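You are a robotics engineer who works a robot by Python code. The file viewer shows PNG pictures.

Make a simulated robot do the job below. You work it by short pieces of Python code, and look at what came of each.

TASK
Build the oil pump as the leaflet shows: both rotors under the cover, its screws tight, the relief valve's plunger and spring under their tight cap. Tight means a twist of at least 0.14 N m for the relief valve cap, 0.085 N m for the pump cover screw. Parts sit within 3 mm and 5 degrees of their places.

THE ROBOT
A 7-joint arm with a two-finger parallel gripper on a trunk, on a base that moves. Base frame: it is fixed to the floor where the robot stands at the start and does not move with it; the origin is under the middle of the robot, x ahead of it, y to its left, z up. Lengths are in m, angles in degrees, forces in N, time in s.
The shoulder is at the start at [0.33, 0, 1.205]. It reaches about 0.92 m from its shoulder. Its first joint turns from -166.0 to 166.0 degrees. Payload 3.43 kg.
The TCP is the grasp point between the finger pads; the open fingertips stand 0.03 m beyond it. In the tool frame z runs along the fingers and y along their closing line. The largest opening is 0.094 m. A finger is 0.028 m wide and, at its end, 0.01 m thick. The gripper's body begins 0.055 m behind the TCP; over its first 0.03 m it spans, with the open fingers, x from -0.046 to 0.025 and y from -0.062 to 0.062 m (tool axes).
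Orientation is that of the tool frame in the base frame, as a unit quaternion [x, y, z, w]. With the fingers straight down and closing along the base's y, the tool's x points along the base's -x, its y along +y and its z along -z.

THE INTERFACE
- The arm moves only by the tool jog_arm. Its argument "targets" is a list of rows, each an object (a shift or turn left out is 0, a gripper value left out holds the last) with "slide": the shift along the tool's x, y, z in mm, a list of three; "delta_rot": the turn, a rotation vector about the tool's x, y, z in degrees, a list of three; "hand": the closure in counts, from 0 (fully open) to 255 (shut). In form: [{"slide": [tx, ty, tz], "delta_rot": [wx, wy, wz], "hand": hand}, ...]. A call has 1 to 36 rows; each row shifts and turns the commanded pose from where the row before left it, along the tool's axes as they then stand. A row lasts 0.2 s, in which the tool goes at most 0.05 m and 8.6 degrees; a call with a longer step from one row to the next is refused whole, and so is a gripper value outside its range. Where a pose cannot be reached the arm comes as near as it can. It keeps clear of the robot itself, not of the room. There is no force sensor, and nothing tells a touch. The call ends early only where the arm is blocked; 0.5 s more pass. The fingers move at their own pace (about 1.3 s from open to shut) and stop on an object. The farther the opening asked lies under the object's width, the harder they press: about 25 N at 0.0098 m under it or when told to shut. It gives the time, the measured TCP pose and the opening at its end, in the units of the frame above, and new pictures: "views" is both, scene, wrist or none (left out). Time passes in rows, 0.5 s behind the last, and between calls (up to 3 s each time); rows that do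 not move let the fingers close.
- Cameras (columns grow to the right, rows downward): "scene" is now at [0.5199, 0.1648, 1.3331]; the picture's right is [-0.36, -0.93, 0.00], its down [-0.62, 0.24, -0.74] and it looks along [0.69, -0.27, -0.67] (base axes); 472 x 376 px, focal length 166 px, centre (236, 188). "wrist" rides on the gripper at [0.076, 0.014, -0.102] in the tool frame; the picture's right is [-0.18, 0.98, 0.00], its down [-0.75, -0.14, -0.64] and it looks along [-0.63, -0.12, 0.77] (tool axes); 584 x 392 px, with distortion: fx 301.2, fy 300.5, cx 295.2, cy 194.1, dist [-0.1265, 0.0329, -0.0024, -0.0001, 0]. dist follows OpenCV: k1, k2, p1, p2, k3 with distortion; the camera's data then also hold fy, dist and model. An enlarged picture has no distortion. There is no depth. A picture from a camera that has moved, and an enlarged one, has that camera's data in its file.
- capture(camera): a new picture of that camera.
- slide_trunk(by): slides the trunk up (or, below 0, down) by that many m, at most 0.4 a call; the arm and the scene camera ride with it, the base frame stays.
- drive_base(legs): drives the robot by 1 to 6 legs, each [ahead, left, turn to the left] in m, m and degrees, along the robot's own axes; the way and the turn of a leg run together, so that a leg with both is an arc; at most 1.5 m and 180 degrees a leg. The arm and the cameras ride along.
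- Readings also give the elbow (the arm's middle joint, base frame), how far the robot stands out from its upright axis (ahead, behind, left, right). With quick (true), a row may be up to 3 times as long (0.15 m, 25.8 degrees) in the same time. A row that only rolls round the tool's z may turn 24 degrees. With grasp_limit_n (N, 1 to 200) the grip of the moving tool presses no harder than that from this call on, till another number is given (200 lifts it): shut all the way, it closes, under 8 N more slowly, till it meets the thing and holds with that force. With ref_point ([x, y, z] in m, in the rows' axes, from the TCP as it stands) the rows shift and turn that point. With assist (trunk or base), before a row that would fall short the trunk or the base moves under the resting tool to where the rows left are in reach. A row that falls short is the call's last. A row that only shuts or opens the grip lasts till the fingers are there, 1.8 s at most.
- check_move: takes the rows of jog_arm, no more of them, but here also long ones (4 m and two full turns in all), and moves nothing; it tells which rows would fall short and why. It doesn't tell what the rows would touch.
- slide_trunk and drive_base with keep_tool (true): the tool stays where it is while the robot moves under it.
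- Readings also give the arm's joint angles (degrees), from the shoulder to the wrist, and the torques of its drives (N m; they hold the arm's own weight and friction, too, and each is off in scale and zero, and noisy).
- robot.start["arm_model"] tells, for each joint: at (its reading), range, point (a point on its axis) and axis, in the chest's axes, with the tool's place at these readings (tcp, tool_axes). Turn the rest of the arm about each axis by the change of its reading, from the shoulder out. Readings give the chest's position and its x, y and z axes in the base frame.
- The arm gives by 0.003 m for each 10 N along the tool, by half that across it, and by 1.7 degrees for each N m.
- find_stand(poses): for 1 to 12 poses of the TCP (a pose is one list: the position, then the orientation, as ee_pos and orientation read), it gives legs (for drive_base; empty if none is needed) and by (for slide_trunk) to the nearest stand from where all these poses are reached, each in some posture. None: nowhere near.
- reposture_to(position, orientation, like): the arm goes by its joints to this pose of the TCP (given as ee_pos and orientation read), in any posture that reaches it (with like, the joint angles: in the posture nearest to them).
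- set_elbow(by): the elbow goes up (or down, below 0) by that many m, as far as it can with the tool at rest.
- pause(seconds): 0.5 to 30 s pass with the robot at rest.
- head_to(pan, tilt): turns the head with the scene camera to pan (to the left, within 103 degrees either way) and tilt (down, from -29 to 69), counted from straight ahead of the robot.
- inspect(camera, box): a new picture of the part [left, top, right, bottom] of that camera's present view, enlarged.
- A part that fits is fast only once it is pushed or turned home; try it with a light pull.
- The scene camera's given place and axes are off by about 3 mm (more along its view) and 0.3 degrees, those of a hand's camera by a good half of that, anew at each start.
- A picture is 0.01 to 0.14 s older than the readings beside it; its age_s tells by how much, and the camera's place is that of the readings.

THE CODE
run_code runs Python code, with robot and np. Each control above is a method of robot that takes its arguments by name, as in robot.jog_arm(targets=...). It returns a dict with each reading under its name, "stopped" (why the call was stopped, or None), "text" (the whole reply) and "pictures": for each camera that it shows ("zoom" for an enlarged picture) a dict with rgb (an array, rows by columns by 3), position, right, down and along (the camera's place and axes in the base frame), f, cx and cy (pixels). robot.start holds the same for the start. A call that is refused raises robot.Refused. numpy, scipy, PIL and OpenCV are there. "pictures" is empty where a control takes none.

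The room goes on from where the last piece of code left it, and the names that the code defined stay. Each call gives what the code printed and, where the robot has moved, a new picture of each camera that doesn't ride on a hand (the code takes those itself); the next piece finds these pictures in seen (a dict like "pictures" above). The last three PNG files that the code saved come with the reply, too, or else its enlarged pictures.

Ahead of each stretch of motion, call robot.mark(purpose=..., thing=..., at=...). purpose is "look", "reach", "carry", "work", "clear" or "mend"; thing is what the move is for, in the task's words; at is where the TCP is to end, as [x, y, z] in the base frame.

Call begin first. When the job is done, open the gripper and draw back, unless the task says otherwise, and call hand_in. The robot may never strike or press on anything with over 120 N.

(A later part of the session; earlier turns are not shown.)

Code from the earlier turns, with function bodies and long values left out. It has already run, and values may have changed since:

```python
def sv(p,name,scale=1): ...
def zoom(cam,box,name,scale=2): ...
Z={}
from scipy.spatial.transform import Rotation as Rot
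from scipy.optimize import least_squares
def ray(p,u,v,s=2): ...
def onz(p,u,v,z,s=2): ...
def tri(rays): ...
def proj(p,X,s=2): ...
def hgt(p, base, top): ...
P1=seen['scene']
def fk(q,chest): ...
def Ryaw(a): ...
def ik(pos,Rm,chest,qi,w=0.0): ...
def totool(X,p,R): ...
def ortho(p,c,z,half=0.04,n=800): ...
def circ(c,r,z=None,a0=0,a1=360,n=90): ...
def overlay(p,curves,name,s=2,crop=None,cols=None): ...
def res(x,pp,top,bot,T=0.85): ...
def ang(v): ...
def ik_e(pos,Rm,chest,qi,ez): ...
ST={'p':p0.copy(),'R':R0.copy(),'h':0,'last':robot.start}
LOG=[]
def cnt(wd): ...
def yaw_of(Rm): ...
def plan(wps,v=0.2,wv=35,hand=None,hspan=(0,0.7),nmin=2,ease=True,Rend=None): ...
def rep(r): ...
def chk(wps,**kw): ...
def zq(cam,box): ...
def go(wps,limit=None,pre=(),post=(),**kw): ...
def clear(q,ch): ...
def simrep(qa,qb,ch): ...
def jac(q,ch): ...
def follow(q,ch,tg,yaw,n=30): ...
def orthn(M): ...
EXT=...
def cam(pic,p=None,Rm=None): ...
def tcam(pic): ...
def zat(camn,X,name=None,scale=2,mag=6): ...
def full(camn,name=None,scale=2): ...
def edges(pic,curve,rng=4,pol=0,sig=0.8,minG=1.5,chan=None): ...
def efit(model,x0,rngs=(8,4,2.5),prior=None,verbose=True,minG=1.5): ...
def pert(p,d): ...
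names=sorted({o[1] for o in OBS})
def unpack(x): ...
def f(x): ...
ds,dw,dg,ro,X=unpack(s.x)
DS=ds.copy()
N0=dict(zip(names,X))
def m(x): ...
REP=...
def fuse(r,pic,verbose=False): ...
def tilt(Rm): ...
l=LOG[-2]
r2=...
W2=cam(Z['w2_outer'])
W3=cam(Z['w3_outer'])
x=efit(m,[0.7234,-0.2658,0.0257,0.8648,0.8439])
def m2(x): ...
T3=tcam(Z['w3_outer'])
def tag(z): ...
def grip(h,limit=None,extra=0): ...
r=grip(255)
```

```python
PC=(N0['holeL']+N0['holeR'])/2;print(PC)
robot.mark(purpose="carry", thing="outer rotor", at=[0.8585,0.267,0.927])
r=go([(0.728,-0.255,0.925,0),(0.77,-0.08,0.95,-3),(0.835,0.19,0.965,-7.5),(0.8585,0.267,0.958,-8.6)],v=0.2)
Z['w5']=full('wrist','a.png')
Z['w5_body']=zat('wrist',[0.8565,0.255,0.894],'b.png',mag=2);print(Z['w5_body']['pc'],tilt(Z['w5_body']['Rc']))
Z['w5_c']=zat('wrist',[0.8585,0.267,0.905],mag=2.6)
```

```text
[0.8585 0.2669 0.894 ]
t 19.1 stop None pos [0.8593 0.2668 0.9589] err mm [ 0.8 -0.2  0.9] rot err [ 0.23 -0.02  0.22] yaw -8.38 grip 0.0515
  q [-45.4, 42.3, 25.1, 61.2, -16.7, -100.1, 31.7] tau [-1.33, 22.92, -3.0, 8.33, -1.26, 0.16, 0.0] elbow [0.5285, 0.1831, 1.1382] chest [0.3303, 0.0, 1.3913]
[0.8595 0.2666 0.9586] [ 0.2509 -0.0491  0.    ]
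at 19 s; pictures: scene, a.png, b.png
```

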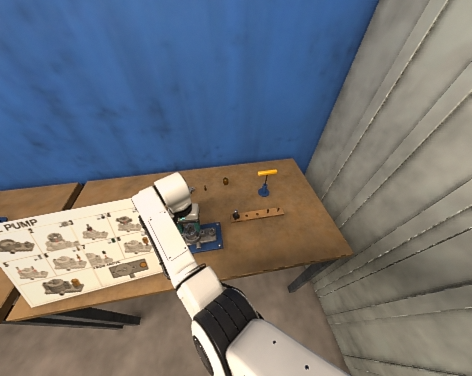

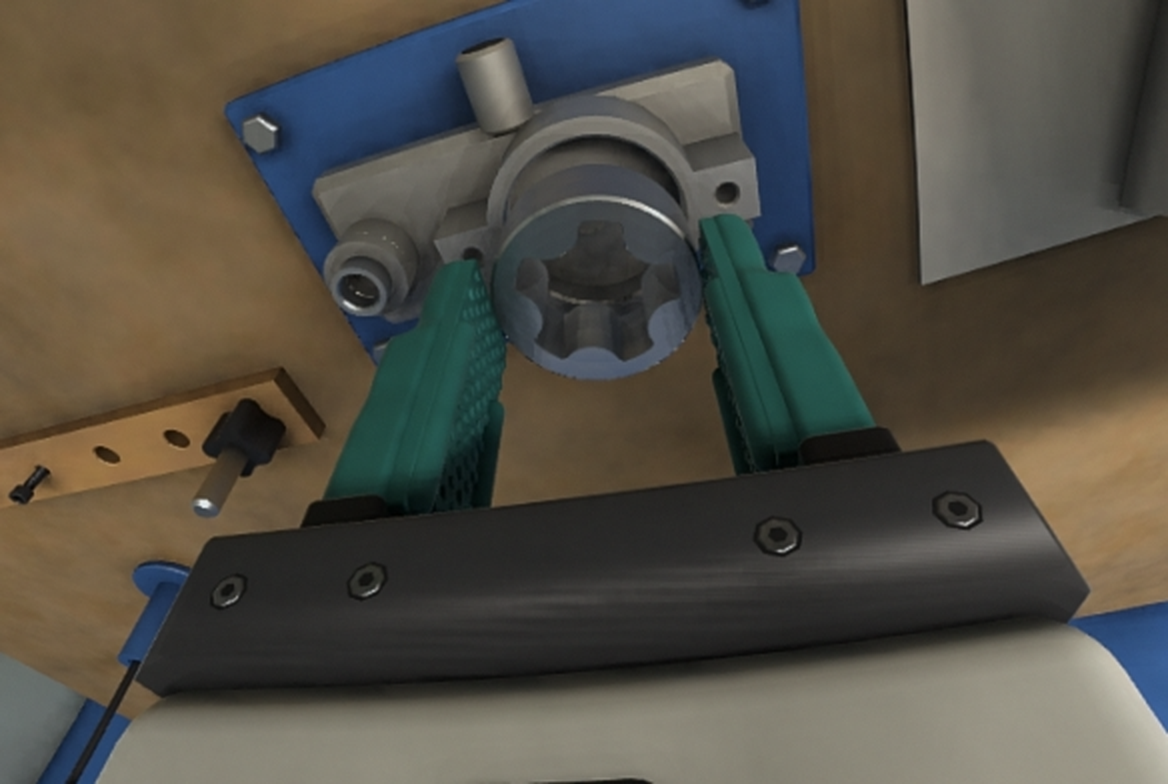

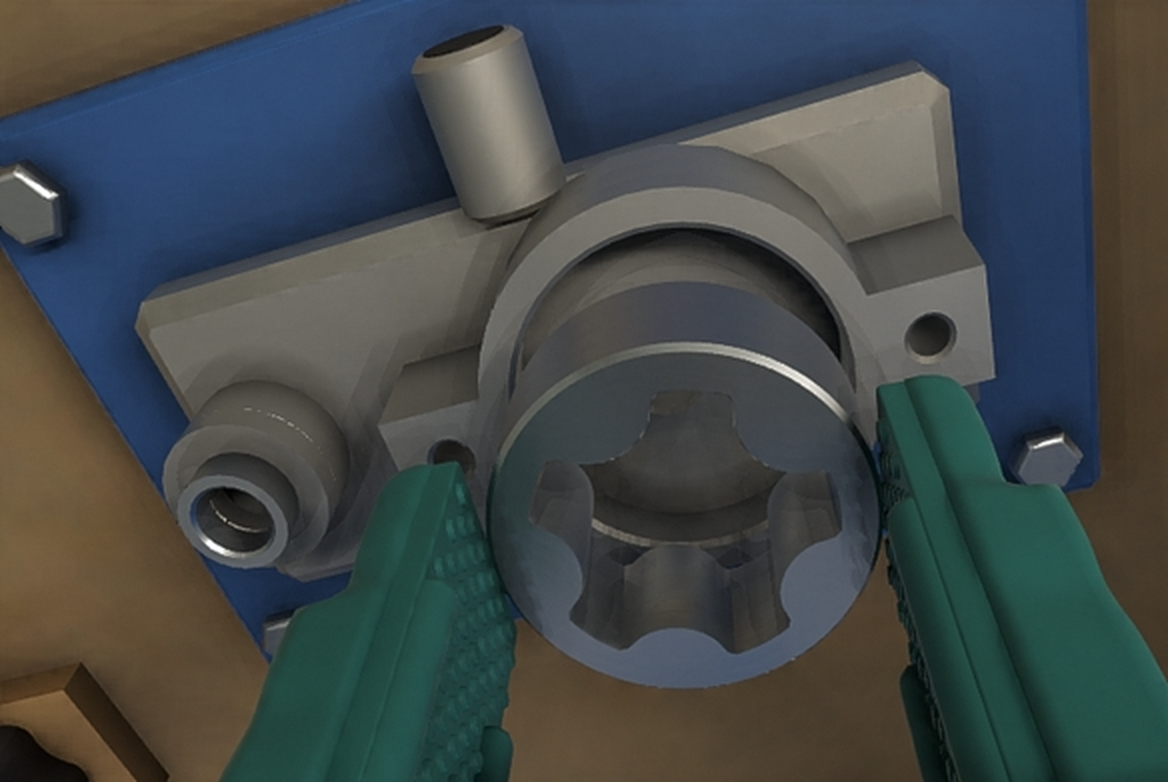

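```python
def line(a,b,n=12): return np.array([np.array(a)*(1-t)+np.array(b)*t for t in np.linspace(0,1,n)])
def W_(pose,L):
    c,s_=np.cos(np.radians(pose[3])),np.sin(np.radians(pose[3]));L=np.atleast_2d(L)
    return np.stack([pose[0]+c*L[:,0]-s_*L[:,1],pose[1]+s_*L[:,0]+c*L[:,1],pose[2]+L[:,2]],1)
# pump frame: x away from the robot, y to the left (away from the valve), z=0 at the rim
G=dict(Ro=0.0312,Rc=0.0271,a=0.0391,rh=0.0041,ew=0.010,ee=0.0478,v=0.0786,rv=0.009,vz=0.0005,e=0.0027,rs=0.0065,dp=0.012)
GK=list(G)
def pump_curves(g):
    return dict(Rnear=circ([0,0,0],g['Ro'],a0=120,a1=240,n=40),Rfar=circ([0,0,0],g['Ro'],a0=-60,a1=60,n=40),
      Cnear=circ([0,0,0],g['Rc'],a0=125,a1=235,n=40),Cfar=circ([0,0,0],g['Rc'],a0=-40,a1=40,n=30),Cside=circ([0,0,0],g['Rc'],a0=45,a1=120,n=20),Cside2=circ([0,0,0],g['Rc'],a0=-120,a1=-45,n=20),
      hL=circ([0,g['a'],0],g['rh'],n=24),hR=circ([0,-g['a'],0],g['rh'],n=24),V=circ([0,-g['v'],g['vz']],g['rv'],n=36),
      eLn=line([-g['ew'],0.032,0],[-g['ew'],g['ee']-.001,0]),eLe=line([-g['ew']+.001,g['ee'],0],[g['ew']-.001,g['ee'],0]),eLf=line([g['ew'],0.032,0],[g['ew'],g['ee']-.001,0]),
      eRn=line([-g['ew'],-0.032,0],[-g['ew'],-g['ee']+.001,0]),eRe=line([-g['ew']+.001,-g['ee'],0],[g['ew']-.001,-g['ee'],0]),eRf=line([g['ew'],-0.032,0],[g['ew'],-g['ee']+.001,0]),
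      S=circ([0,-g['e'],-g['dp']],g['rs'],n=30))
PUMP=np.array([0.8585,0.2669,0.894,-3.8])
W5=cam(Z['w5_body'])
for q in [(930,336),(452,458),(232,520),(985,265),(995,377),(378,424),(683,187),(683,223)]:
    X=onz(W5,*q,0.894);print(q,X,(Rot.from_euler('z',3.8,degrees=True).apply(X-PUMP[:3])*1000).round(2))
Sx=pert(Z['s1_body'],DS)
overlay(Sx,[W_(PUMP,c) for c in pump_curves(G).values()],'a.png')
overlay(W5,[W_(PUMP,c) for c in pump_curves(G).values()],'b.png')
overlay(cam(Z['w1_body']),[W_(PUMP,c) for c in pump_curves(G).values()],'c.png')
```

```text
(930, 336) [0.8612 0.3065 0.894 ] [ 0.06 39.72  0.  ]
(452, 458) [0.8555 0.2285 0.894 ] [ -0.48 -38.5    0.  ]
(232, 520) [0.8535 0.1879 0.894 ] [  0.26 -79.12   0.  ]
(985, 265) [0.8533 0.3162 0.894 ] [-8.45 48.82  0.  ]
(995, 377) [0.8711 0.3149 0.894 ] [ 9.39 48.73  0.  ]
(378, 424) [0.8461 0.22   0.894 ] [ -9.27 -47.61   0.  ]
(683, 187) [0.8285 0.2778 0.894 ] [-30.7    8.92   0.  ]
(683, 223) [0.833  0.2763 0.894 ] [-26.03   7.65   0.  ]
at 19 s; pictures: a.png, b.png, c.png
```

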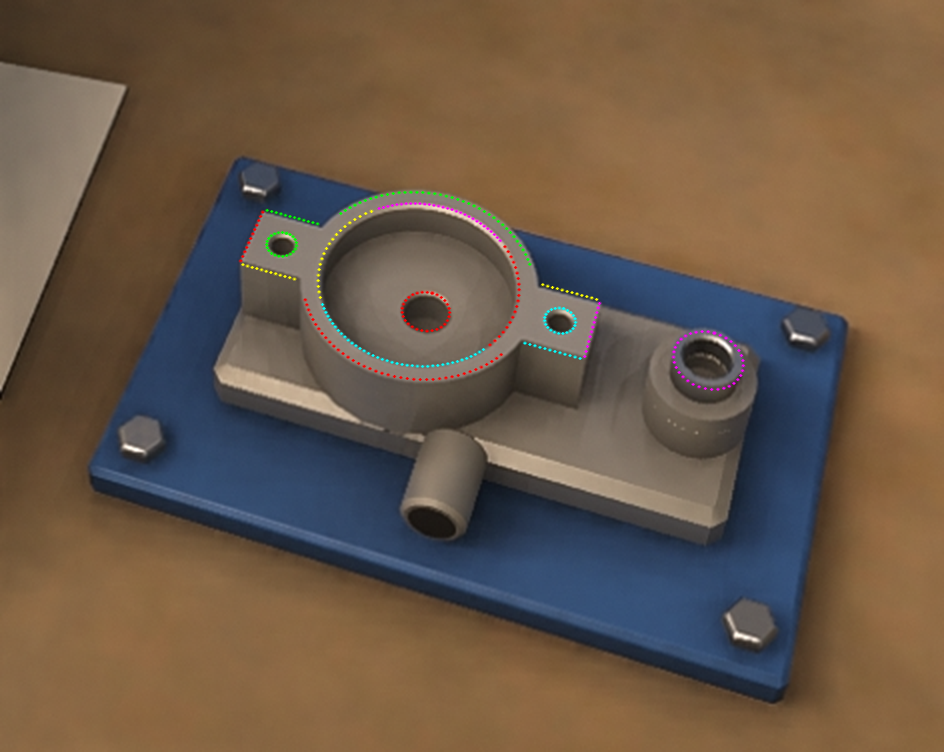

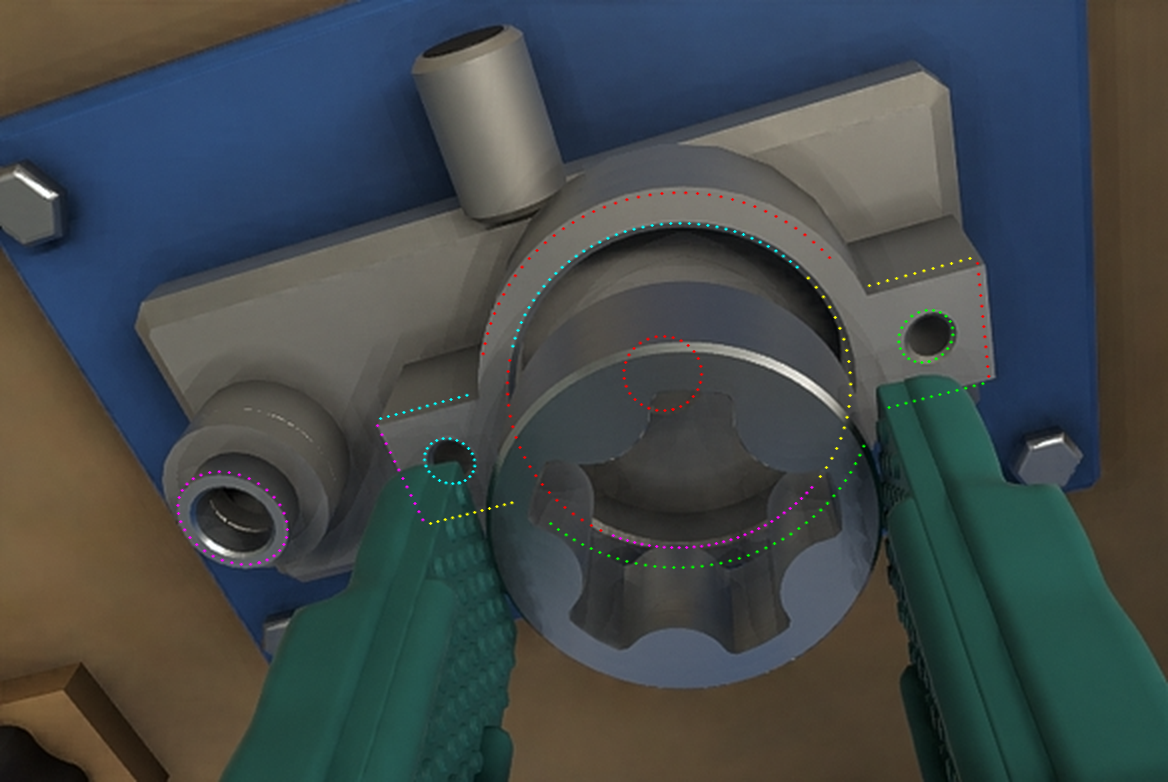

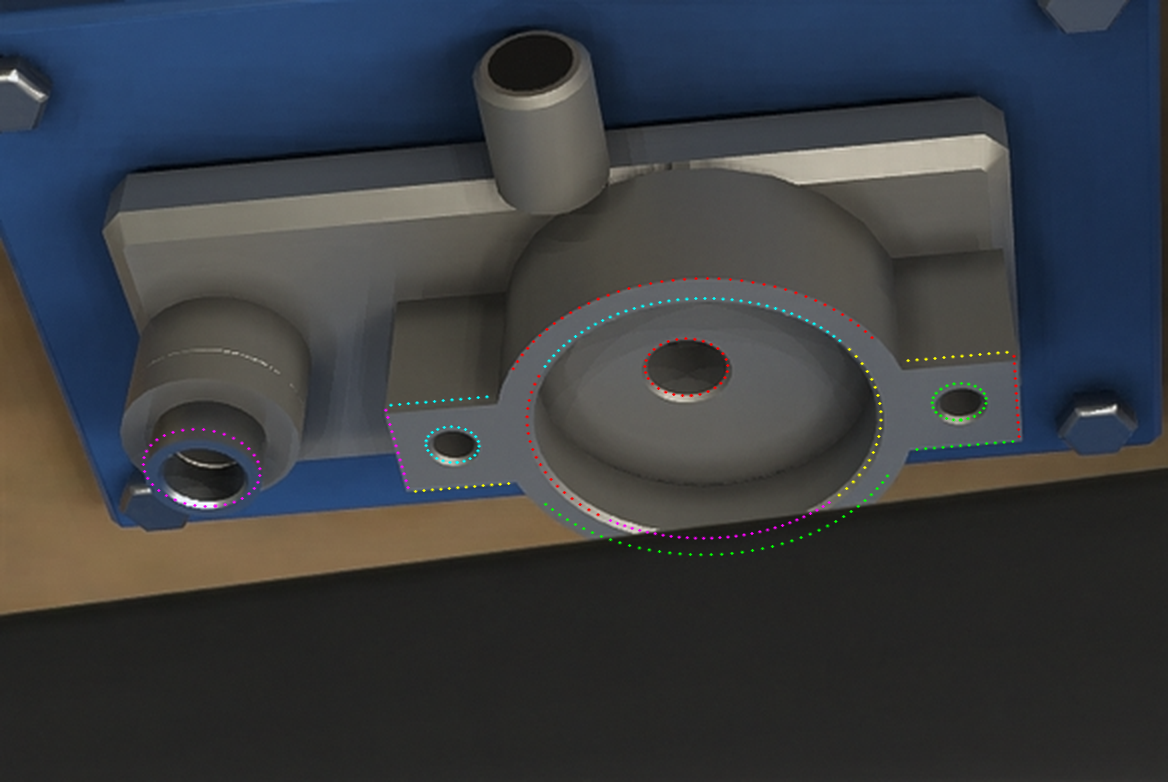

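```python
G.update(Ro=0.0318,ew=0.009,ee=0.0482,vz=0.002,v=0.0781,rv=0.0087,rh=0.004)
allk=list(pump_curves(G))
views=[(pert(Z['s1_body'],DS),allk),(pert(Z['s2_body'],DS),allk),(pert(Z['s3_body'],DS),allk),(cam(Z['w0_body']),allk),
 (cam(Z['w1_body']),[k for k in allk if k not in('Rfar','Cfar')]),(W5,['Rnear','Cnear','hL','V','eLn','eLe','eRn'])]
nG=len(GK)
def m(x):
    g=dict(zip(GK,x[:nG]));pose=x[nG:nG+4];d=x[nG+4:].reshape(-1,6);cu=pump_curves(g);out=[]
    for (p,ks),di in zip(views,d):
        pp=pert(p,di);out+=[(pp,W_(pose,cu[k])) for k in ks if k!='Cnear' or p is W5]
    return out
def pr(x):
    d=x[nG+4:].reshape(-1,6);sg=np.array([[1.5,1.5,2,.1,.1,.1]]*3+[[.6,.6,.6,.08,.08,.08]]*2+[[.3,.3,.3,.08,.08,.08]]);return (d/sg).ravel()*0.5
x=efit(m,np.r_[[G[k] for k in GK],PUMP,np.zeros(6*len(views))],rngs=(4,2,1.5),prior=pr,verbose=False,minG=1.0)
G=dict(zip(GK,x[:nG]));print({k:round(v*1000,2) for k,v in G.items()});PUMP=x[nG:nG+4];print(PUMP);print(x[nG+4:].reshape(-1,6).round(2))
W5f=pert(W5,x[-6:])
overlay(pert(views[4][0],x[-12:-6]),[W_(PUMP,c) for c in pump_curves(G).values()],'c.png')
# held rotor in the same camera
def mr(x): return [(W5f,circ([x[0],x[1],x[2]],0.0258,a0=-75,a1=75,n=40)),(W5f,circ([x[0],x[1],x[2]],0.0258,a0=115,a1=230,n=40)),(W5f,circ([x[0],x[1],x[3]],0.0258,a0=135,a1=215,n=30))]
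xr=efit(mr,[0.858,0.267,0.9346,0.914],rngs=(6,3,2));print(xr,'rel TCP',xr[:3]-W5['pc'],'offset',(PUMP[:2]-xr[:2])*1000)
overlay(W5f,[W_(PUMP,c) for c in pump_curves(G).values()]+[a[1] for a in mr(xr)],'b.png')
```

```text
{'Ro': np.float64(31.89), 'Rc': np.float64(25.92), 'a': np.float64(38.59), 'rh': np.float64(3.44), 'ew': np.float64(9.0), 'ee': np.float64(48.0), 'v': np.float64(79.19), 'rv': np.float64(7.8), 'vz': np.float64(1.27), 'e': np.float64(2.75), 'rs': np.float64(6.3), 'dp': np.float64(12.78)}
[ 0.8582  0.2676  0.8957 -3.9731]
[[-0.77  0.48 -0.18  0.17  0.    0.01]
 [-0.32  0.84 -0.96  0.17 -0.04  0.04]
 [-0.84  0.63  0.35  0.12 -0.04 -0.  ]
 [ 0.11 -0.28 -0.04 -0.12  0.05 -0.01]
 [ 0.25  0.18 -0.02 -0.03  0.02 -0.01]
 [-0.16  0.12  0.04 -0.01  0.07  0.1 ]]
  res [(40, 0.4), (40, 0.1), (27, 0.1)]
[0.8586 0.2672 0.9346 0.9146] rel TCP [-0.0009  0.0007 -0.024 ] offset [-0.3771  0.3687]
at 19 s; pictures: c.png, b.png
```

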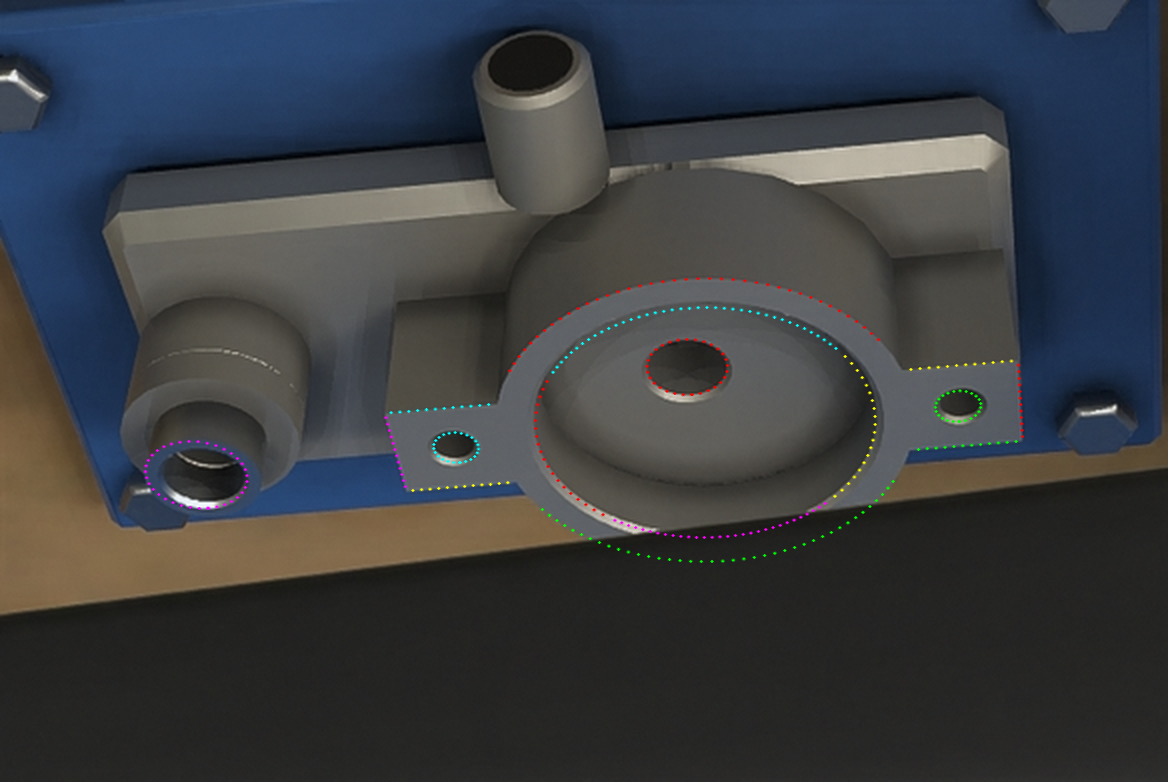

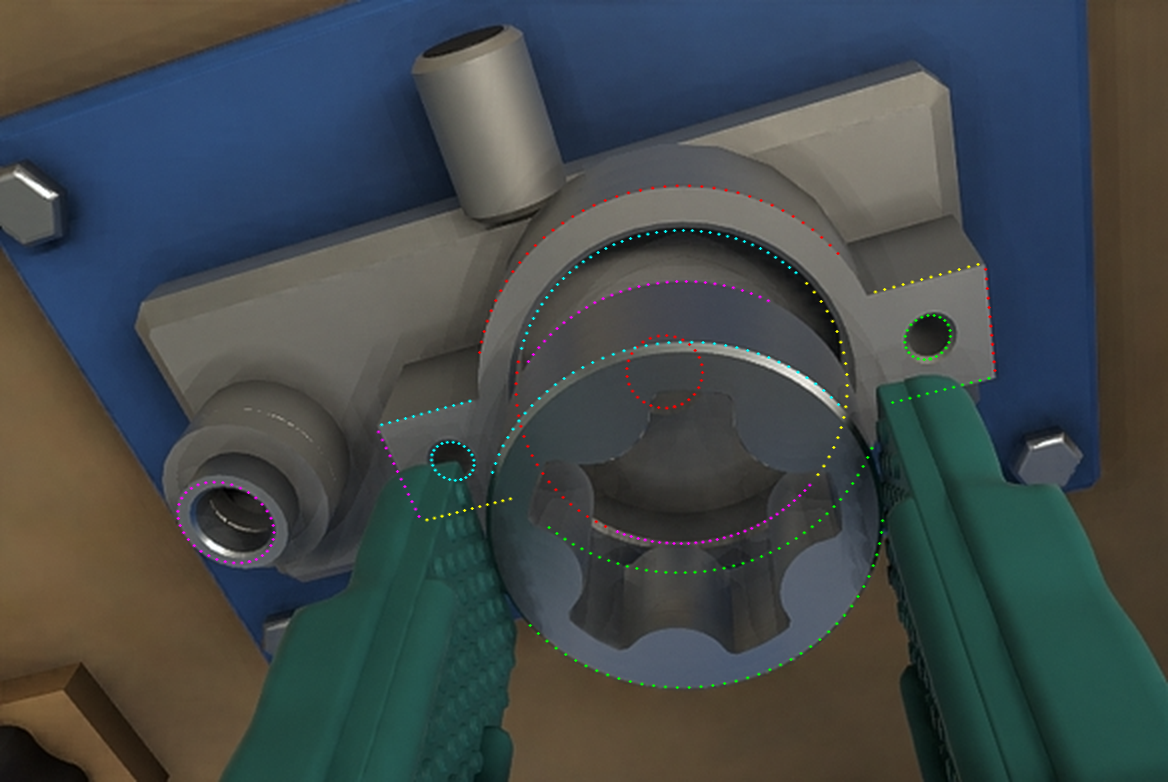

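```python
def rel(dx=0,dy=0,dz=0,dyaw=0,**kw):
    p=ST['p']+np.array([dx,dy,dz])*1e-3
    return go([(p[0],p[1],p[2],ST['yaw']+dyaw)],**kw)
r=rel(-0.4,0.4,-16.3,v=0.04)
Z['w6_body']=zat('wrist',[0.8585,0.267,0.897],mag=2.4);print(Z['w6_body']['pc'],tilt(Z['w6_body']['Rc']))
def fitpump(Wp,keys,rngs=(6,3,2),extra=None,sz=0.0005):
    cu=pump_curves(G)
    if extra: cu.update(extra)
    x=efit(lambda x:[(Wp,W_(x,cu[k])) for k in keys],PUMP,rngs=rngs,minG=1.0,prior=lambda x:np.array([(x[2]-PUMP[2])/sz*0.3]))
    return x
W6=cam(Z['w6_body'])
xp=fitpump(W6,['Rnear','eLn','eRn']);print(xp)
def mr(x): return [(W6,circ([x[0],x[1],x[2]],0.0258,a0=-75,a1=75,n=40)),(W6,circ([x[0],x[1],x[2]],0.0258,a0=115,a1=230,n=40))]
xr=efit(mr,W6['pc']+[-0.0009,0.0007,-0.024],rngs=(6,3,2));print(xr,'rel TCP',xr[:3]-W6['pc'],'offset',(xp[:2]-xr[:2])*1000)
overlay(W6,[W_(xp,c) for k,c in pump_curves(G).items() if k in ['Rnear','eLn','eRn','eLe','eRe']]+[a[1] for a in mr(xr)],'b.png')
```

```text
t 20.1 stop None pos [0.8586 0.2676 0.9411] err mm [ 0.5  0.2 -0.6] rot err [ 0.23 -0.02  0.22] yaw -8.38 grip 0.0515
  q [-45.2, 41.9, 24.9, 58.9, -16.3, -97.6, 32.3] tau [-1.31, 22.98, -3.43, 8.66, -1.28, 0.3, 0.0] elbow [0.5351, 0.1804, 1.1362] chest [0.3303, 0.0, 1.3913]
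[0.8586 0.2677 0.9412] [ 0.2285 -0.0359  0.    ]
  res [(40, 0.1), (12, 0.01), (8, 0.4)]
[ 0.8585  0.2677  0.8955 -4.0522]
  res [(40, 0.12), (40, 0.08)]
[0.8596 0.2677 0.9148] rel TCP [ 0.001   0.     -0.0265] offset [-1.1786 -0.0396]
at 20 s; pictures: scene, b.png
```

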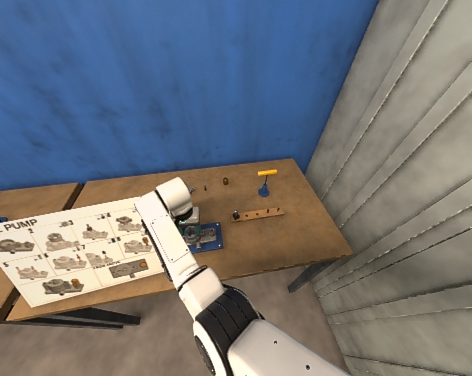

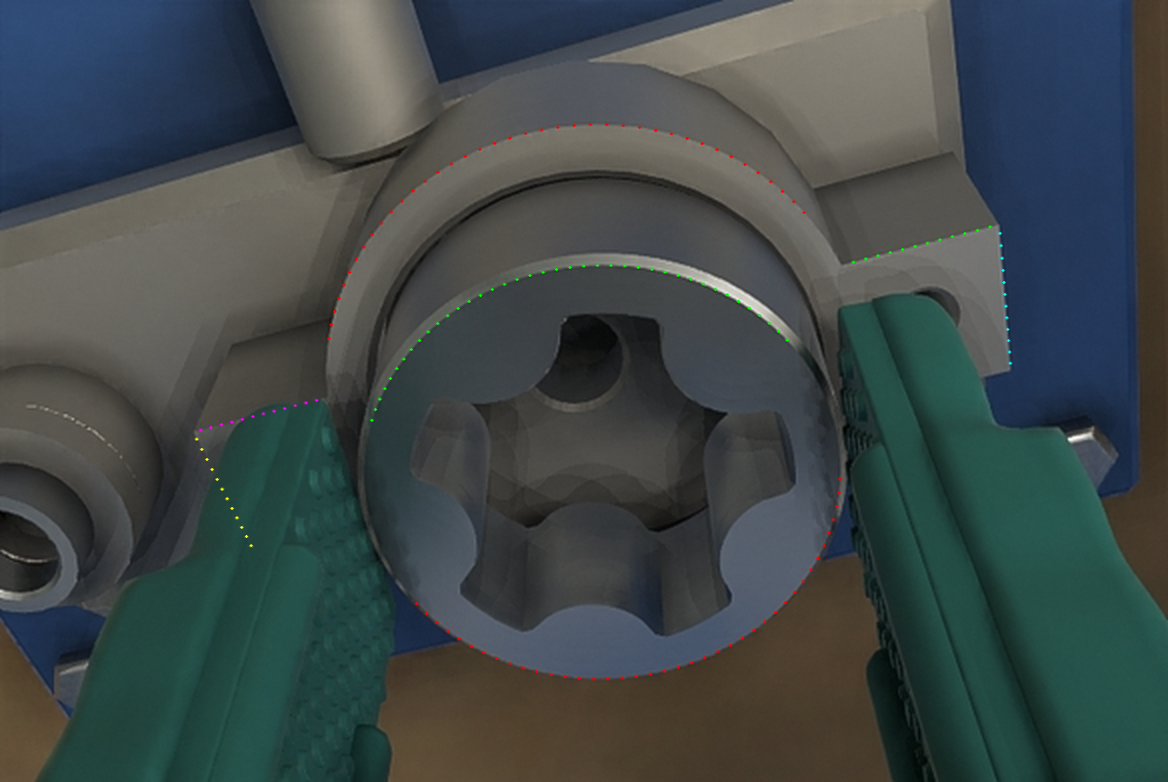

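```python
xr=efit(mr,W6['pc']+[-0.0008,0.0003,-0.0238],rngs=(2.5,1.5));print(xr,'rel TCP',xr[:3]-W6['pc'],'offset',(xp[:2]-xr[:2])*1000)
off=np.clip((xp[:2]-xr[:2])*1000,-0.7,0.7)
r=go([(ST['p'][0]+off[0]*1e-3,ST['p'][1]+off[1]*1e-3,ST['p'][2]-0.003,ST['yaw']),(ST['p'][0]+off[0]*1e-3,ST['p'][1]+off[1]*1e-3,0.928,ST['yaw'])],v=0.015)
Z['w7_body']=zat('wrist',[0.8585,0.267,0.897],mag=2.4);W7=cam(Z['w7_body']);print(W7['pc'],tilt(W7['Rc']))
xp=fitpump(W7,['Rnear','eLe'],rngs=(4,2));print(xp)
def mr(x): return [(W7,circ([x[0],x[1],x[2]],0.0258,a0=-75,a1=75,n=40)),(W7,circ([x[0],x[1],x[2]],0.0258,a0=115,a1=230,n=40))]
xr=efit(mr,W7['pc']+[-0.0008,0.0003,-0.0238],rngs=(2.5,1.5));print(xr,'rel TCP',xr[:3]-W7['pc'],'offset',(xp[:2]-xr[:2])*1000)
overlay(W7,[W_(xp,c) for k,c in pump_curves(G).items() if k in ['Rnear','eLn','eRn','eLe','eRe']]+[a[1] for a in mr(xr)],'b.png')
```

```text
res [(39, 0.24), (40, 0.07)]
[0.8575 0.2684 0.9174] rel TCP [-0.0012  0.0007 -0.0238] offset [ 0.9836 -0.7006]
t 21.5 stop None pos [0.8583 0.2661 0.9319] err mm [-0.5 -0.6  3.9] rot err [ 0.14  0.33 -0.35] yaw -8.95 grip 0.0514
  q [-44.7, 41.8, 24.8, 57.3, -16.1, -96.3, 32.9] tau [1.07, 20.21, -3.01, 6.36, -1.07, 2.04, -0.07] elbow [0.5346, 0.1812, 1.1356] chest [0.3297, -0.0002, 1.3916]
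[0.8579 0.2665 0.9326] [ 0.1705  0.2637 -0.0003]
  res [(40, 0.1), (12, 0.07)]
[ 0.8581  0.2675  0.8954 -4.0387]
  res [(7, 0.57), (4, 0.23)]
[0.8563 0.2669 0.9103] rel TCP [-0.0017  0.0004 -0.0223] offset [1.8087 0.6686]
at 22 s; pictures: scene, b.png
```

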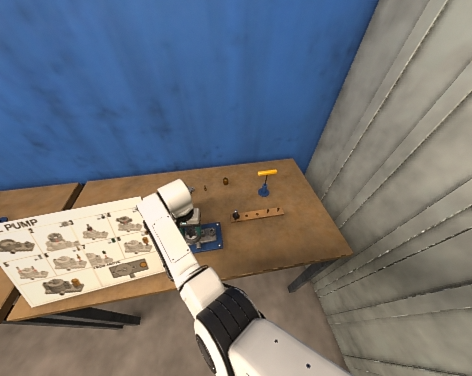

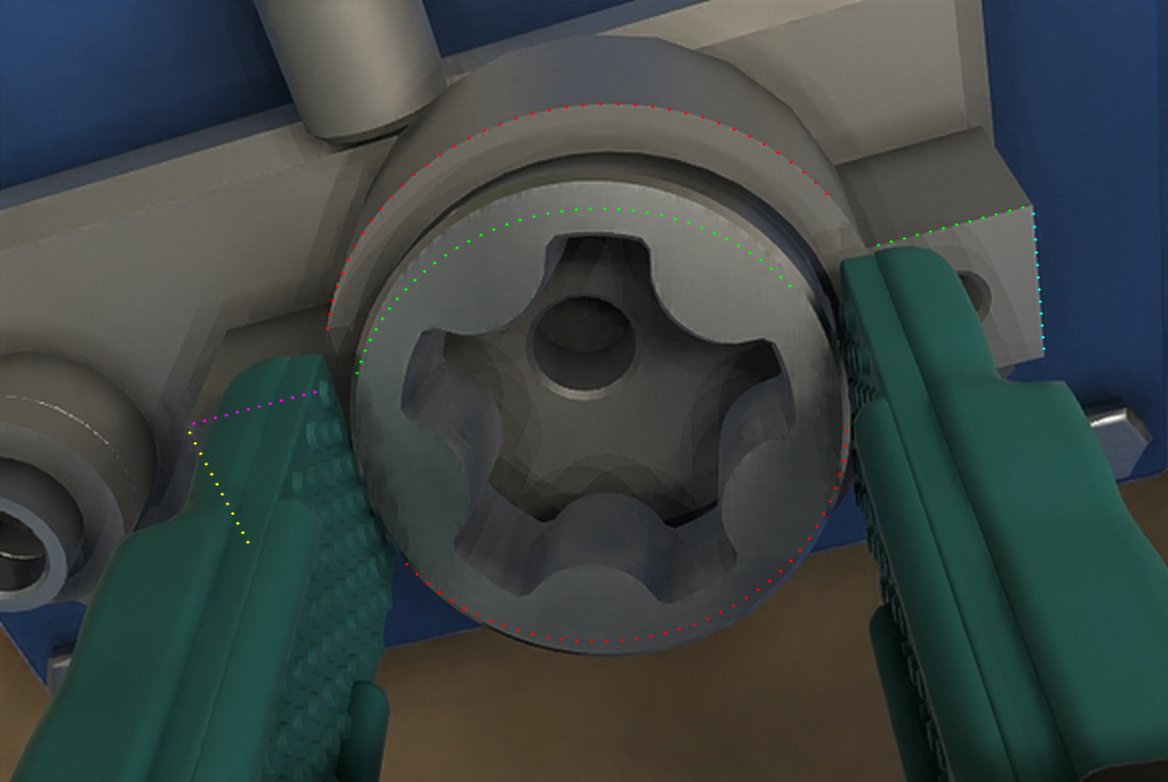

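```python
def tcirc(c,rv,r,dz=0,a0=0,a1=360,n=60):
    return Rot.from_rotvec(np.radians(rv)).apply(circ([0,0,dz],r,a0=a0,a1=a1,n=n))+np.array(c)
# recess corners, clockwise in the picture, before (w6) and now (w7)
c6=[(565,318),(657,320),(779,414),(795,482),(729,602),(663,635),(526,631),(462,590),(411,473),(433,406)]
c7=[(552,235),(646,239),(774,341),(794,415),(735,565),(667,602),(526,596),(455,551),(402,408),(424,331)]
top6=W6['pc'][2]-0.0232
L6=np.array([onz(W6,*q,top6) for q in c6]);cen6=L6.mean(0);Lr=L6-cen6;print(cen6,np.hypot(Lr[:,0],Lr[:,1]))
def f(x): return (proj(W7,Rot.from_rotvec(np.radians(x[3:])).apply(Lr)+x[:3])-np.array(c7)).ravel()
s=least_squares(f,np.r_[cen6-[0,0,0.008],0,-10,0],x_scale='jac');print(s.x,np.std(s.fun),'rel TCP',s.x[:3]-W7['pc'])
xt=s.x
for a in (0,90,180,270):
    b=tcirc(xt[:3],xt[3:],0.0258,-0.0215,a,a,1)[0];print(a,b,'r from pocket axis',np.hypot(*(b[:2]-xp[:2])),'z above rim',b[2]-xp[2])
overlay(W7,[tcirc(xt[:3],xt[3:],0.0258,-0.0006),tcirc(xt[:3],xt[3:],0.0258,-0.0209),circ(xp[:3],0.0272)],'b.png')
z=zat('scene',[0.8585,0.267,0.905],'a.png')
```

```text
[0.8577 0.2683 0.918 ] [0.0202 0.0203 0.0203 0.0204 0.0202 0.0201 0.02   0.0199 0.0202 0.0201]
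[  0.8542   0.2674   0.9107  -1.2309 -16.5962   1.7538] 2.0263650345427346 rel TCP [-0.0037  0.0009 -0.0219]
0 [0.885  0.2679 0.8975] r from pocket axis 0.026967555493726918 z above rim 0.002109347895917324
90 [0.8596 0.2928 0.8895] r from pocket axis 0.025328051605497018 z above rim -0.005909595791237288
180 [0.8356 0.2662 0.8828] r from pocket axis 0.0225026111476139 z above rim -0.012608571527085277
270 [0.861  0.2412 0.8908] r from pocket axis 0.026448889920221607 z above rim -0.004589627839930666
at 22 s; pictures: b.png, a.png
```

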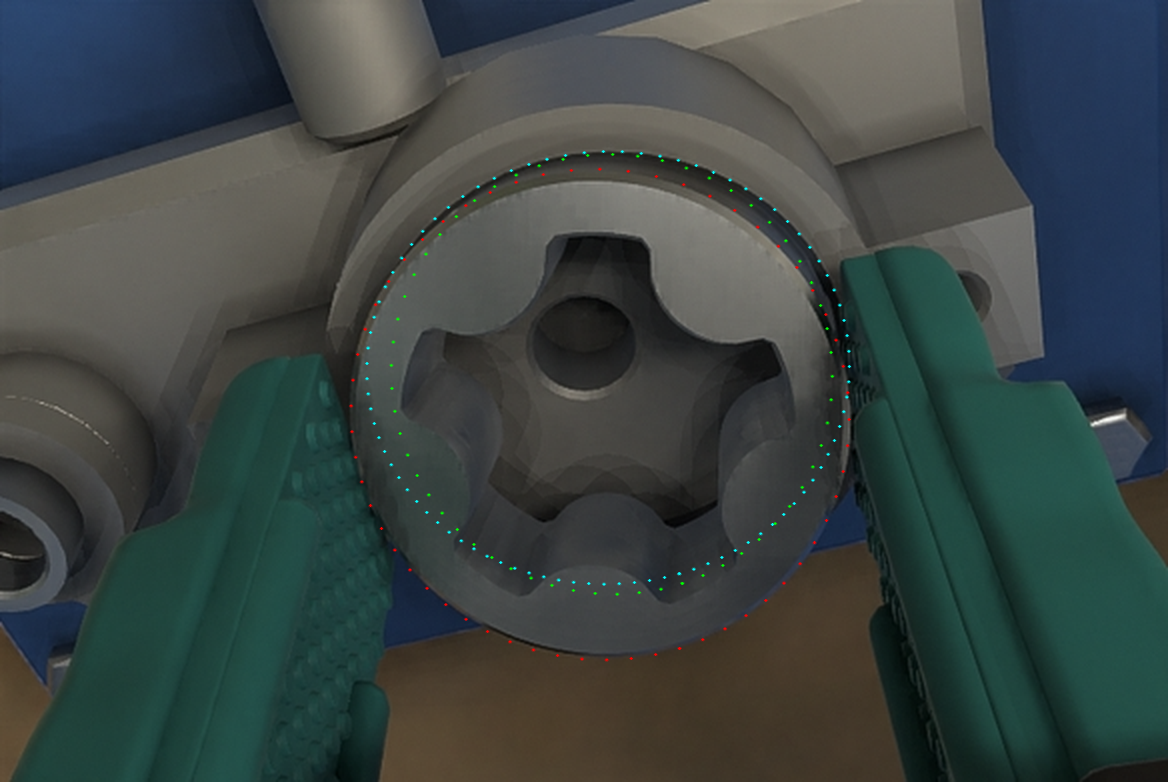

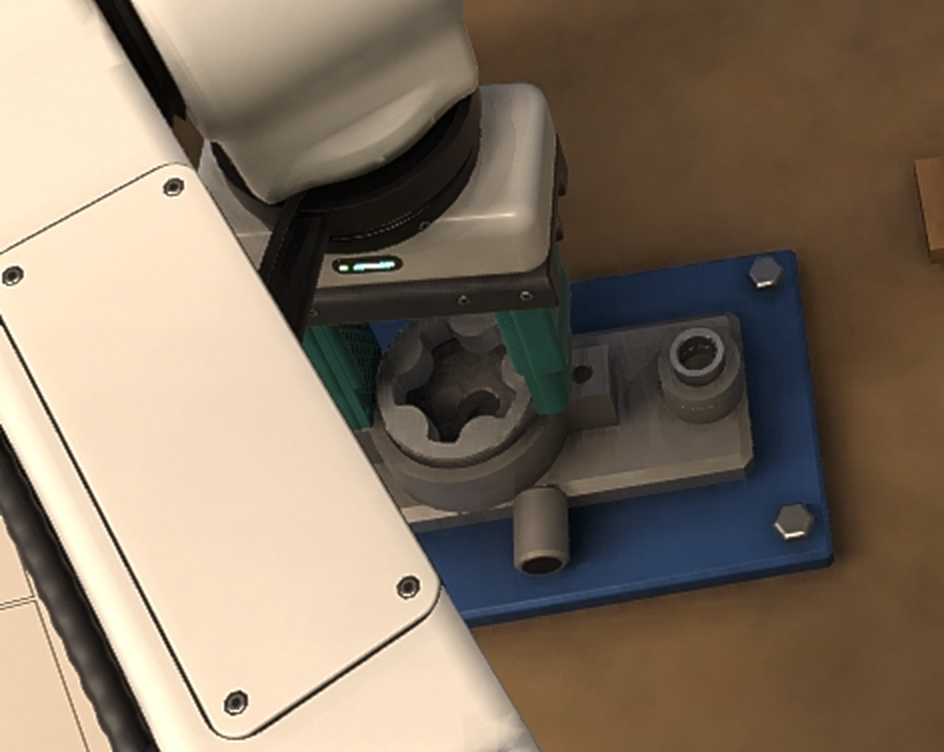

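```python
RG=dict(R=0.0258,Rr=0.0201,Ct=0.0215,rt=0.0085,H=0.0215,ch=0.0006)
def tooth(g,k,z,span=55,n=16):
    a=np.radians(36+72*k);c=np.array([np.cos(a),np.sin(a)])*g['Ct'];return circ([c[0],c[1],z],g['rt'],a0=36+72*k+180-span,a1=36+72*k+180+span,n=n)
def recess(g,k,z): return circ([0,0,z],g['Rr'],a0=72*k-10,a1=72*k+10,n=7)
def P6(x,L): return Rot.from_rotvec(np.radians([x[3],x[4],0])).apply(Rot.from_euler('z',x[5],degrees=True).apply(L))+x[:3]
W3=cam(Z['w3_outer']);W4=cam(Z['w4_outer'])
tp=[(545,296),(500,331),(460,339),(680,305),(720,343),(750,447),(724,490),(735,530),(660,572),(600,551),(545,565),(470,505),(475,480),(450,437)]
L=np.array([onz(W3,*q,0.8652) for q in tp])-[0.7241,-0.2658,0.8652]
def f(x): 
    C_=np.array([[np.cos(np.radians(x[2]+36+72*k)),np.sin(np.radians(x[2]+36+72*k))] for k in range(5)])*x[0]
    return np.min(np.linalg.norm(L[:,None,:2]-C_[None],axis=2),1)-x[1]
s=least_squares(f,[0.0215,0.0085,22.8],x_scale='jac');print(s.x,np.std(s.fun))
RG['Ct'],RG['rt']=s.x[:2]
def rot_curves(g,bot=(4,)):
    return [circ([0,0,-g['ch']],g['R'],a0=-100,a1=50,n=40),circ([0,0,-g['ch']],g['R'],a0=95,a1=210,n=40)]+[tooth(g,k,0) for k in range(5)]+[recess(g,k,0) for k in range(5)]+[circ([0,0,-g['H']+g['ch']],g['R'],a0=110,a1=190,n=30)]+[tooth(g,k,-g['H'],span=35) for k in bot]
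def m(x):
    g=dict(RG,Rr=x[4],Ct=x[5],rt=x[6],H=x[7],ch=x[8]);return [(W3,P6(np.r_[x[:3],0,0,x[3]],c)) for c in rot_curves(g)]
x=efit(m,[0.7241,-0.2658,0.8652,22.8,0.0201,RG['Ct'],RG['rt'],0.0215,0.0006],rngs=(3,2,1.5),minG=1.0);print(x*1000)
overlay(W3,[a[1] for a in m(x)],'a.png')
RG.update(Rr=x[4],Ct=x[5],rt=x[6],H=x[7],ch=x[8])
```

```text
[ 0.0232  0.0088 23.4799] 0.00032066907024318176
  res [(36, 0.2), (40, 0.19), (13, 0.13), (15, 0.53), (16, 0.63), (13, 0.37), (16, 0.11), (7, 0.01), (7, 0.3), (7, 0.36), (3, 0.25), (7, 0.04), (25, 0.33), (11, 0.63)]
[  723.9947  -265.6313   865.7591 22556.5844    20.3181    22.432      8.0996    22.1967     1.0093]
at 22 s; pictures: a.png
```

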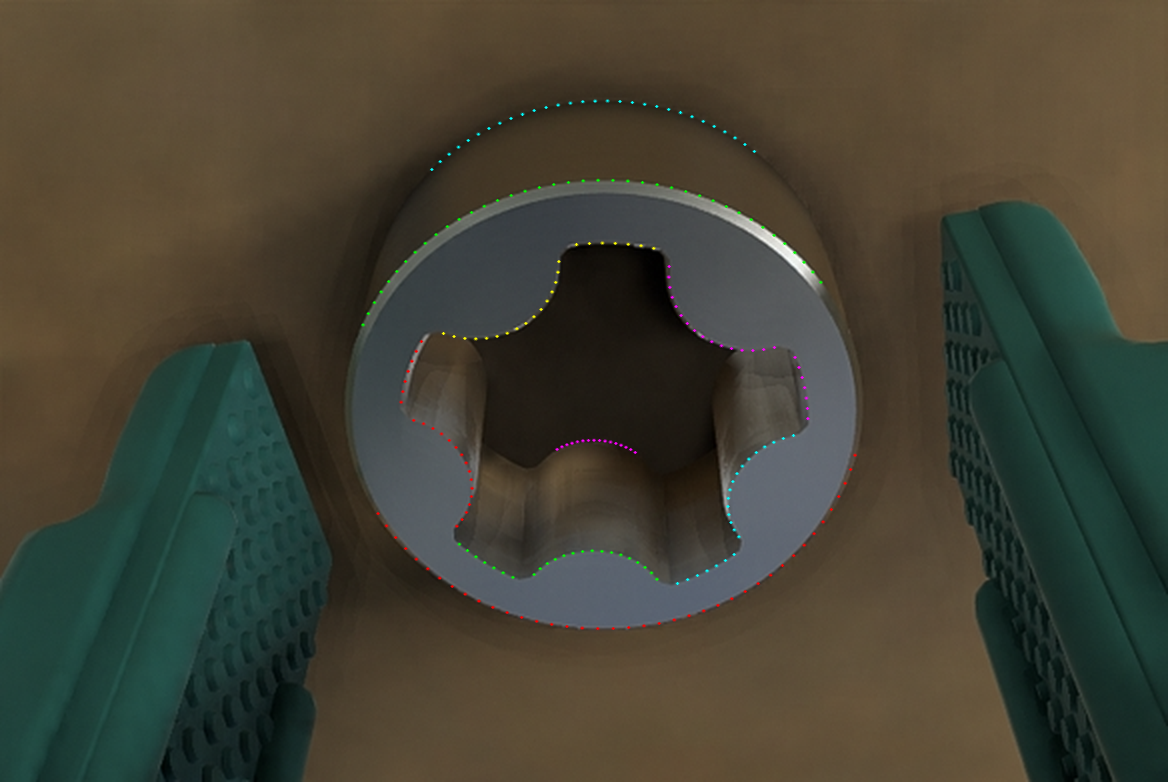

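```python
def fitrot(Wp,x0,idx,rngs=(4,2.5,1.5),name=None,extra=()):
    cu=rot_curves(RG)+list(extra);x=efit(lambda x:[(Wp,P6(x,cu[i])) for i in idx],x0,rngs=rngs,minG=0.8)
    if name: overlay(Wp,[P6(x,cu[i]) for i in idx],name)
    return x
x6=fitrot(W6,[0.8577,0.2683,0.9184,0,0,14.2],range(14),name='a.png');print('w6',x6,x6[:3]-W6['pc'],'bottom centre',P6(x6,[[0,0,-RG['H']]]))
x7=fitrot(W7,[0.8548,0.2674,0.9104,-0.5,-14,15],[0]+list(range(2,12))+[13],name='b.png',rngs=(6,3,2));print('w7',x7,x7[:3]-W7['pc'])
for a in (0,90,180,270):
    b=P6(np.r_[x7[:5],0],circ([0,0,-RG['H']+0.001],RG['R'],a0=a,a1=a,n=1))[0];print(a,b,'r',np.hypot(*(b[:2]-xp[:2])),'z above rim',b[2]-xp[2])
```

```text
res [(38, 0.23), (39, 0.1), (16, 0.24), (15, 0.21), (16, 0.75), (14, 0.25), (16, 0.12), (7, 0.04), (7, 0.46), (7, 0.4), (6, 0.53), (7, 0.26), (29, 0.11), (16, 0.54)]
w6 [ 0.8576  0.2684  0.9183  0.0784 -0.2919 14.2612] [-0.0011  0.0007 -0.023 ] bottom centre [[0.8577 0.2684 0.8961]]
  res [(36, 0.84), (15, 0.16), (16, 0.21), (16, 0.2), (16, 0.41), (16, 0.17), (7, 0.19), (7, 0.06), (7, 0.08), (7, 0.11), (7, 0.2), (16, 0.21)]
w7 [  0.8539   0.2674   0.9117   1.2081 -13.7994  16.3967] [-0.0041  0.0009 -0.0209]
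0 [0.884  0.2678 0.8973] r 0.02590854653107199 z above rim 0.0019185665875057767
90 [0.8589 0.2936 0.8917] r 0.02613174886274052 z above rim -0.003696158881475675
180 [0.8339 0.2679 0.885 ] r 0.024206635428386837 z above rim -0.01038829800614205
270 [0.859  0.2421 0.8906] r 0.025485186510219505 z above rim -0.0047735725371607085
at 22 s; pictures: a.png, b.png
```

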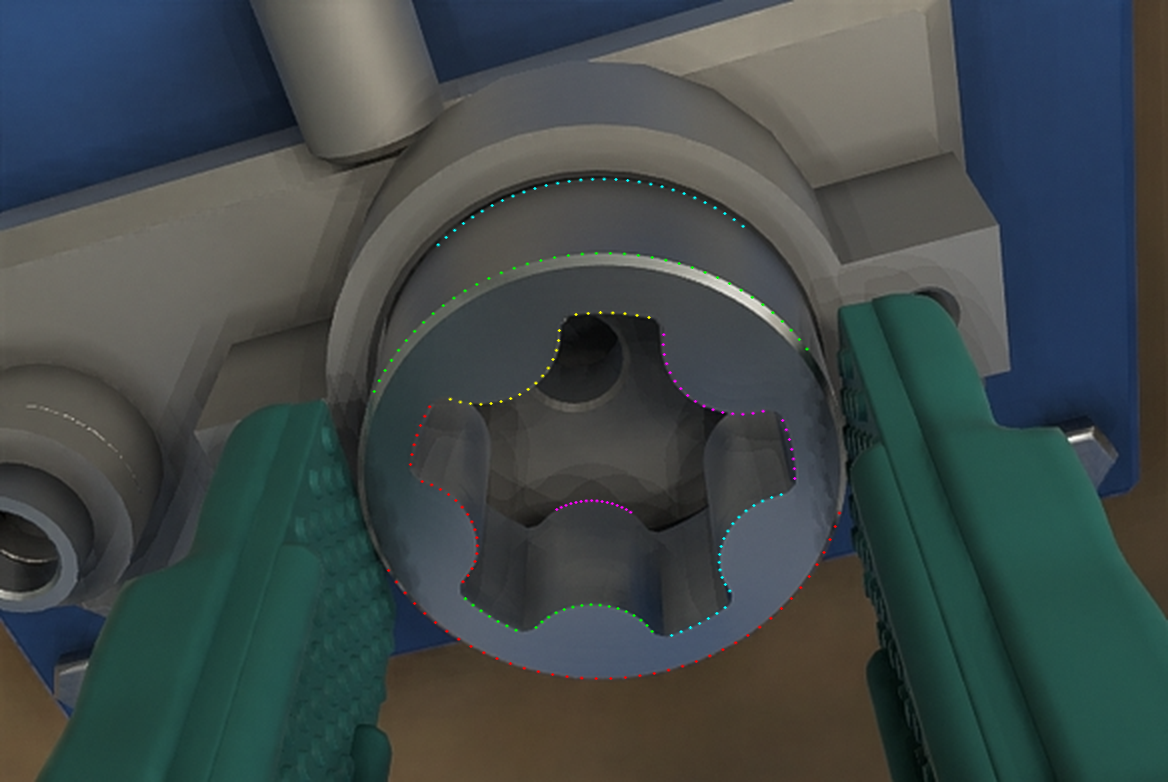

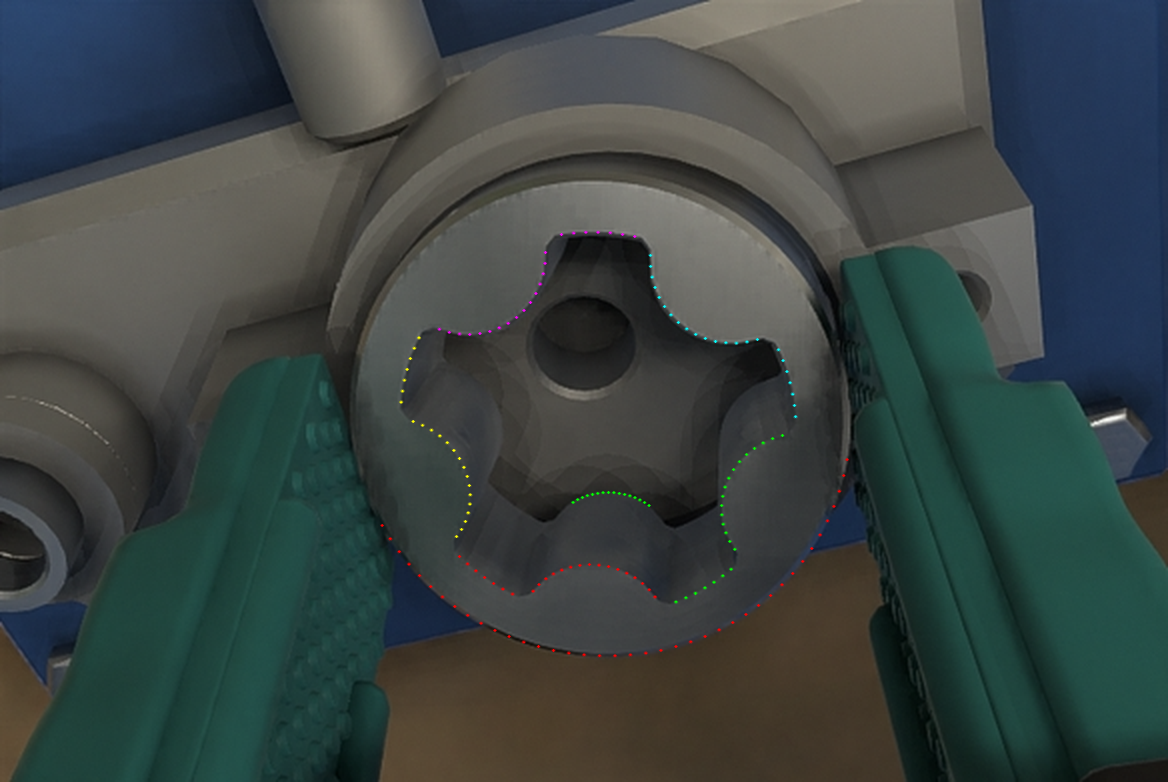

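```python
Sf=pert(full('scene'),DS)
z=pert(zq('scene',[110,160,230,256]),DS)
q=np.array(ST['last']['joint angles']);ch=np.array(ST['last']['chest position'])
c,fe=clear(q,ch);print(c,fe)
P=fk(q,ch)[2]
lc=tri([ray(pert(P1,DS),213,147,1),ray(Sf,141,196,1)]);print('leaflet corner',lc)
overlay(z,[line(P[3],fe,30),line(fe,P[5],10),circ(fe,0.05,n=40),np.array([lc[0]]*2)],'a.png')
Rt=Rot.from_rotvec(np.radians([2,13.7,0])).as_matrix()@Ryaw(-8.6)
q2,e=ik(np.array([0.864,0.267,0.93]),Rt,ch,q);print(np.round(q2),e,clear(q2,ch))
```

```text
0.0970075457746358 [0.8329 0.3241 1.1372]
leaflet corner (array([0.9052, 0.3799, 1.1103]), [0.96, 0.96])
[-37.  53.  23.  34. -11. -97.  32.] 3.335647975769064e-05 (np.float64(0.07339491566852316), array([0.8875, 0.3187, 1.1373]))
at 22 s; pictures: a.png
```

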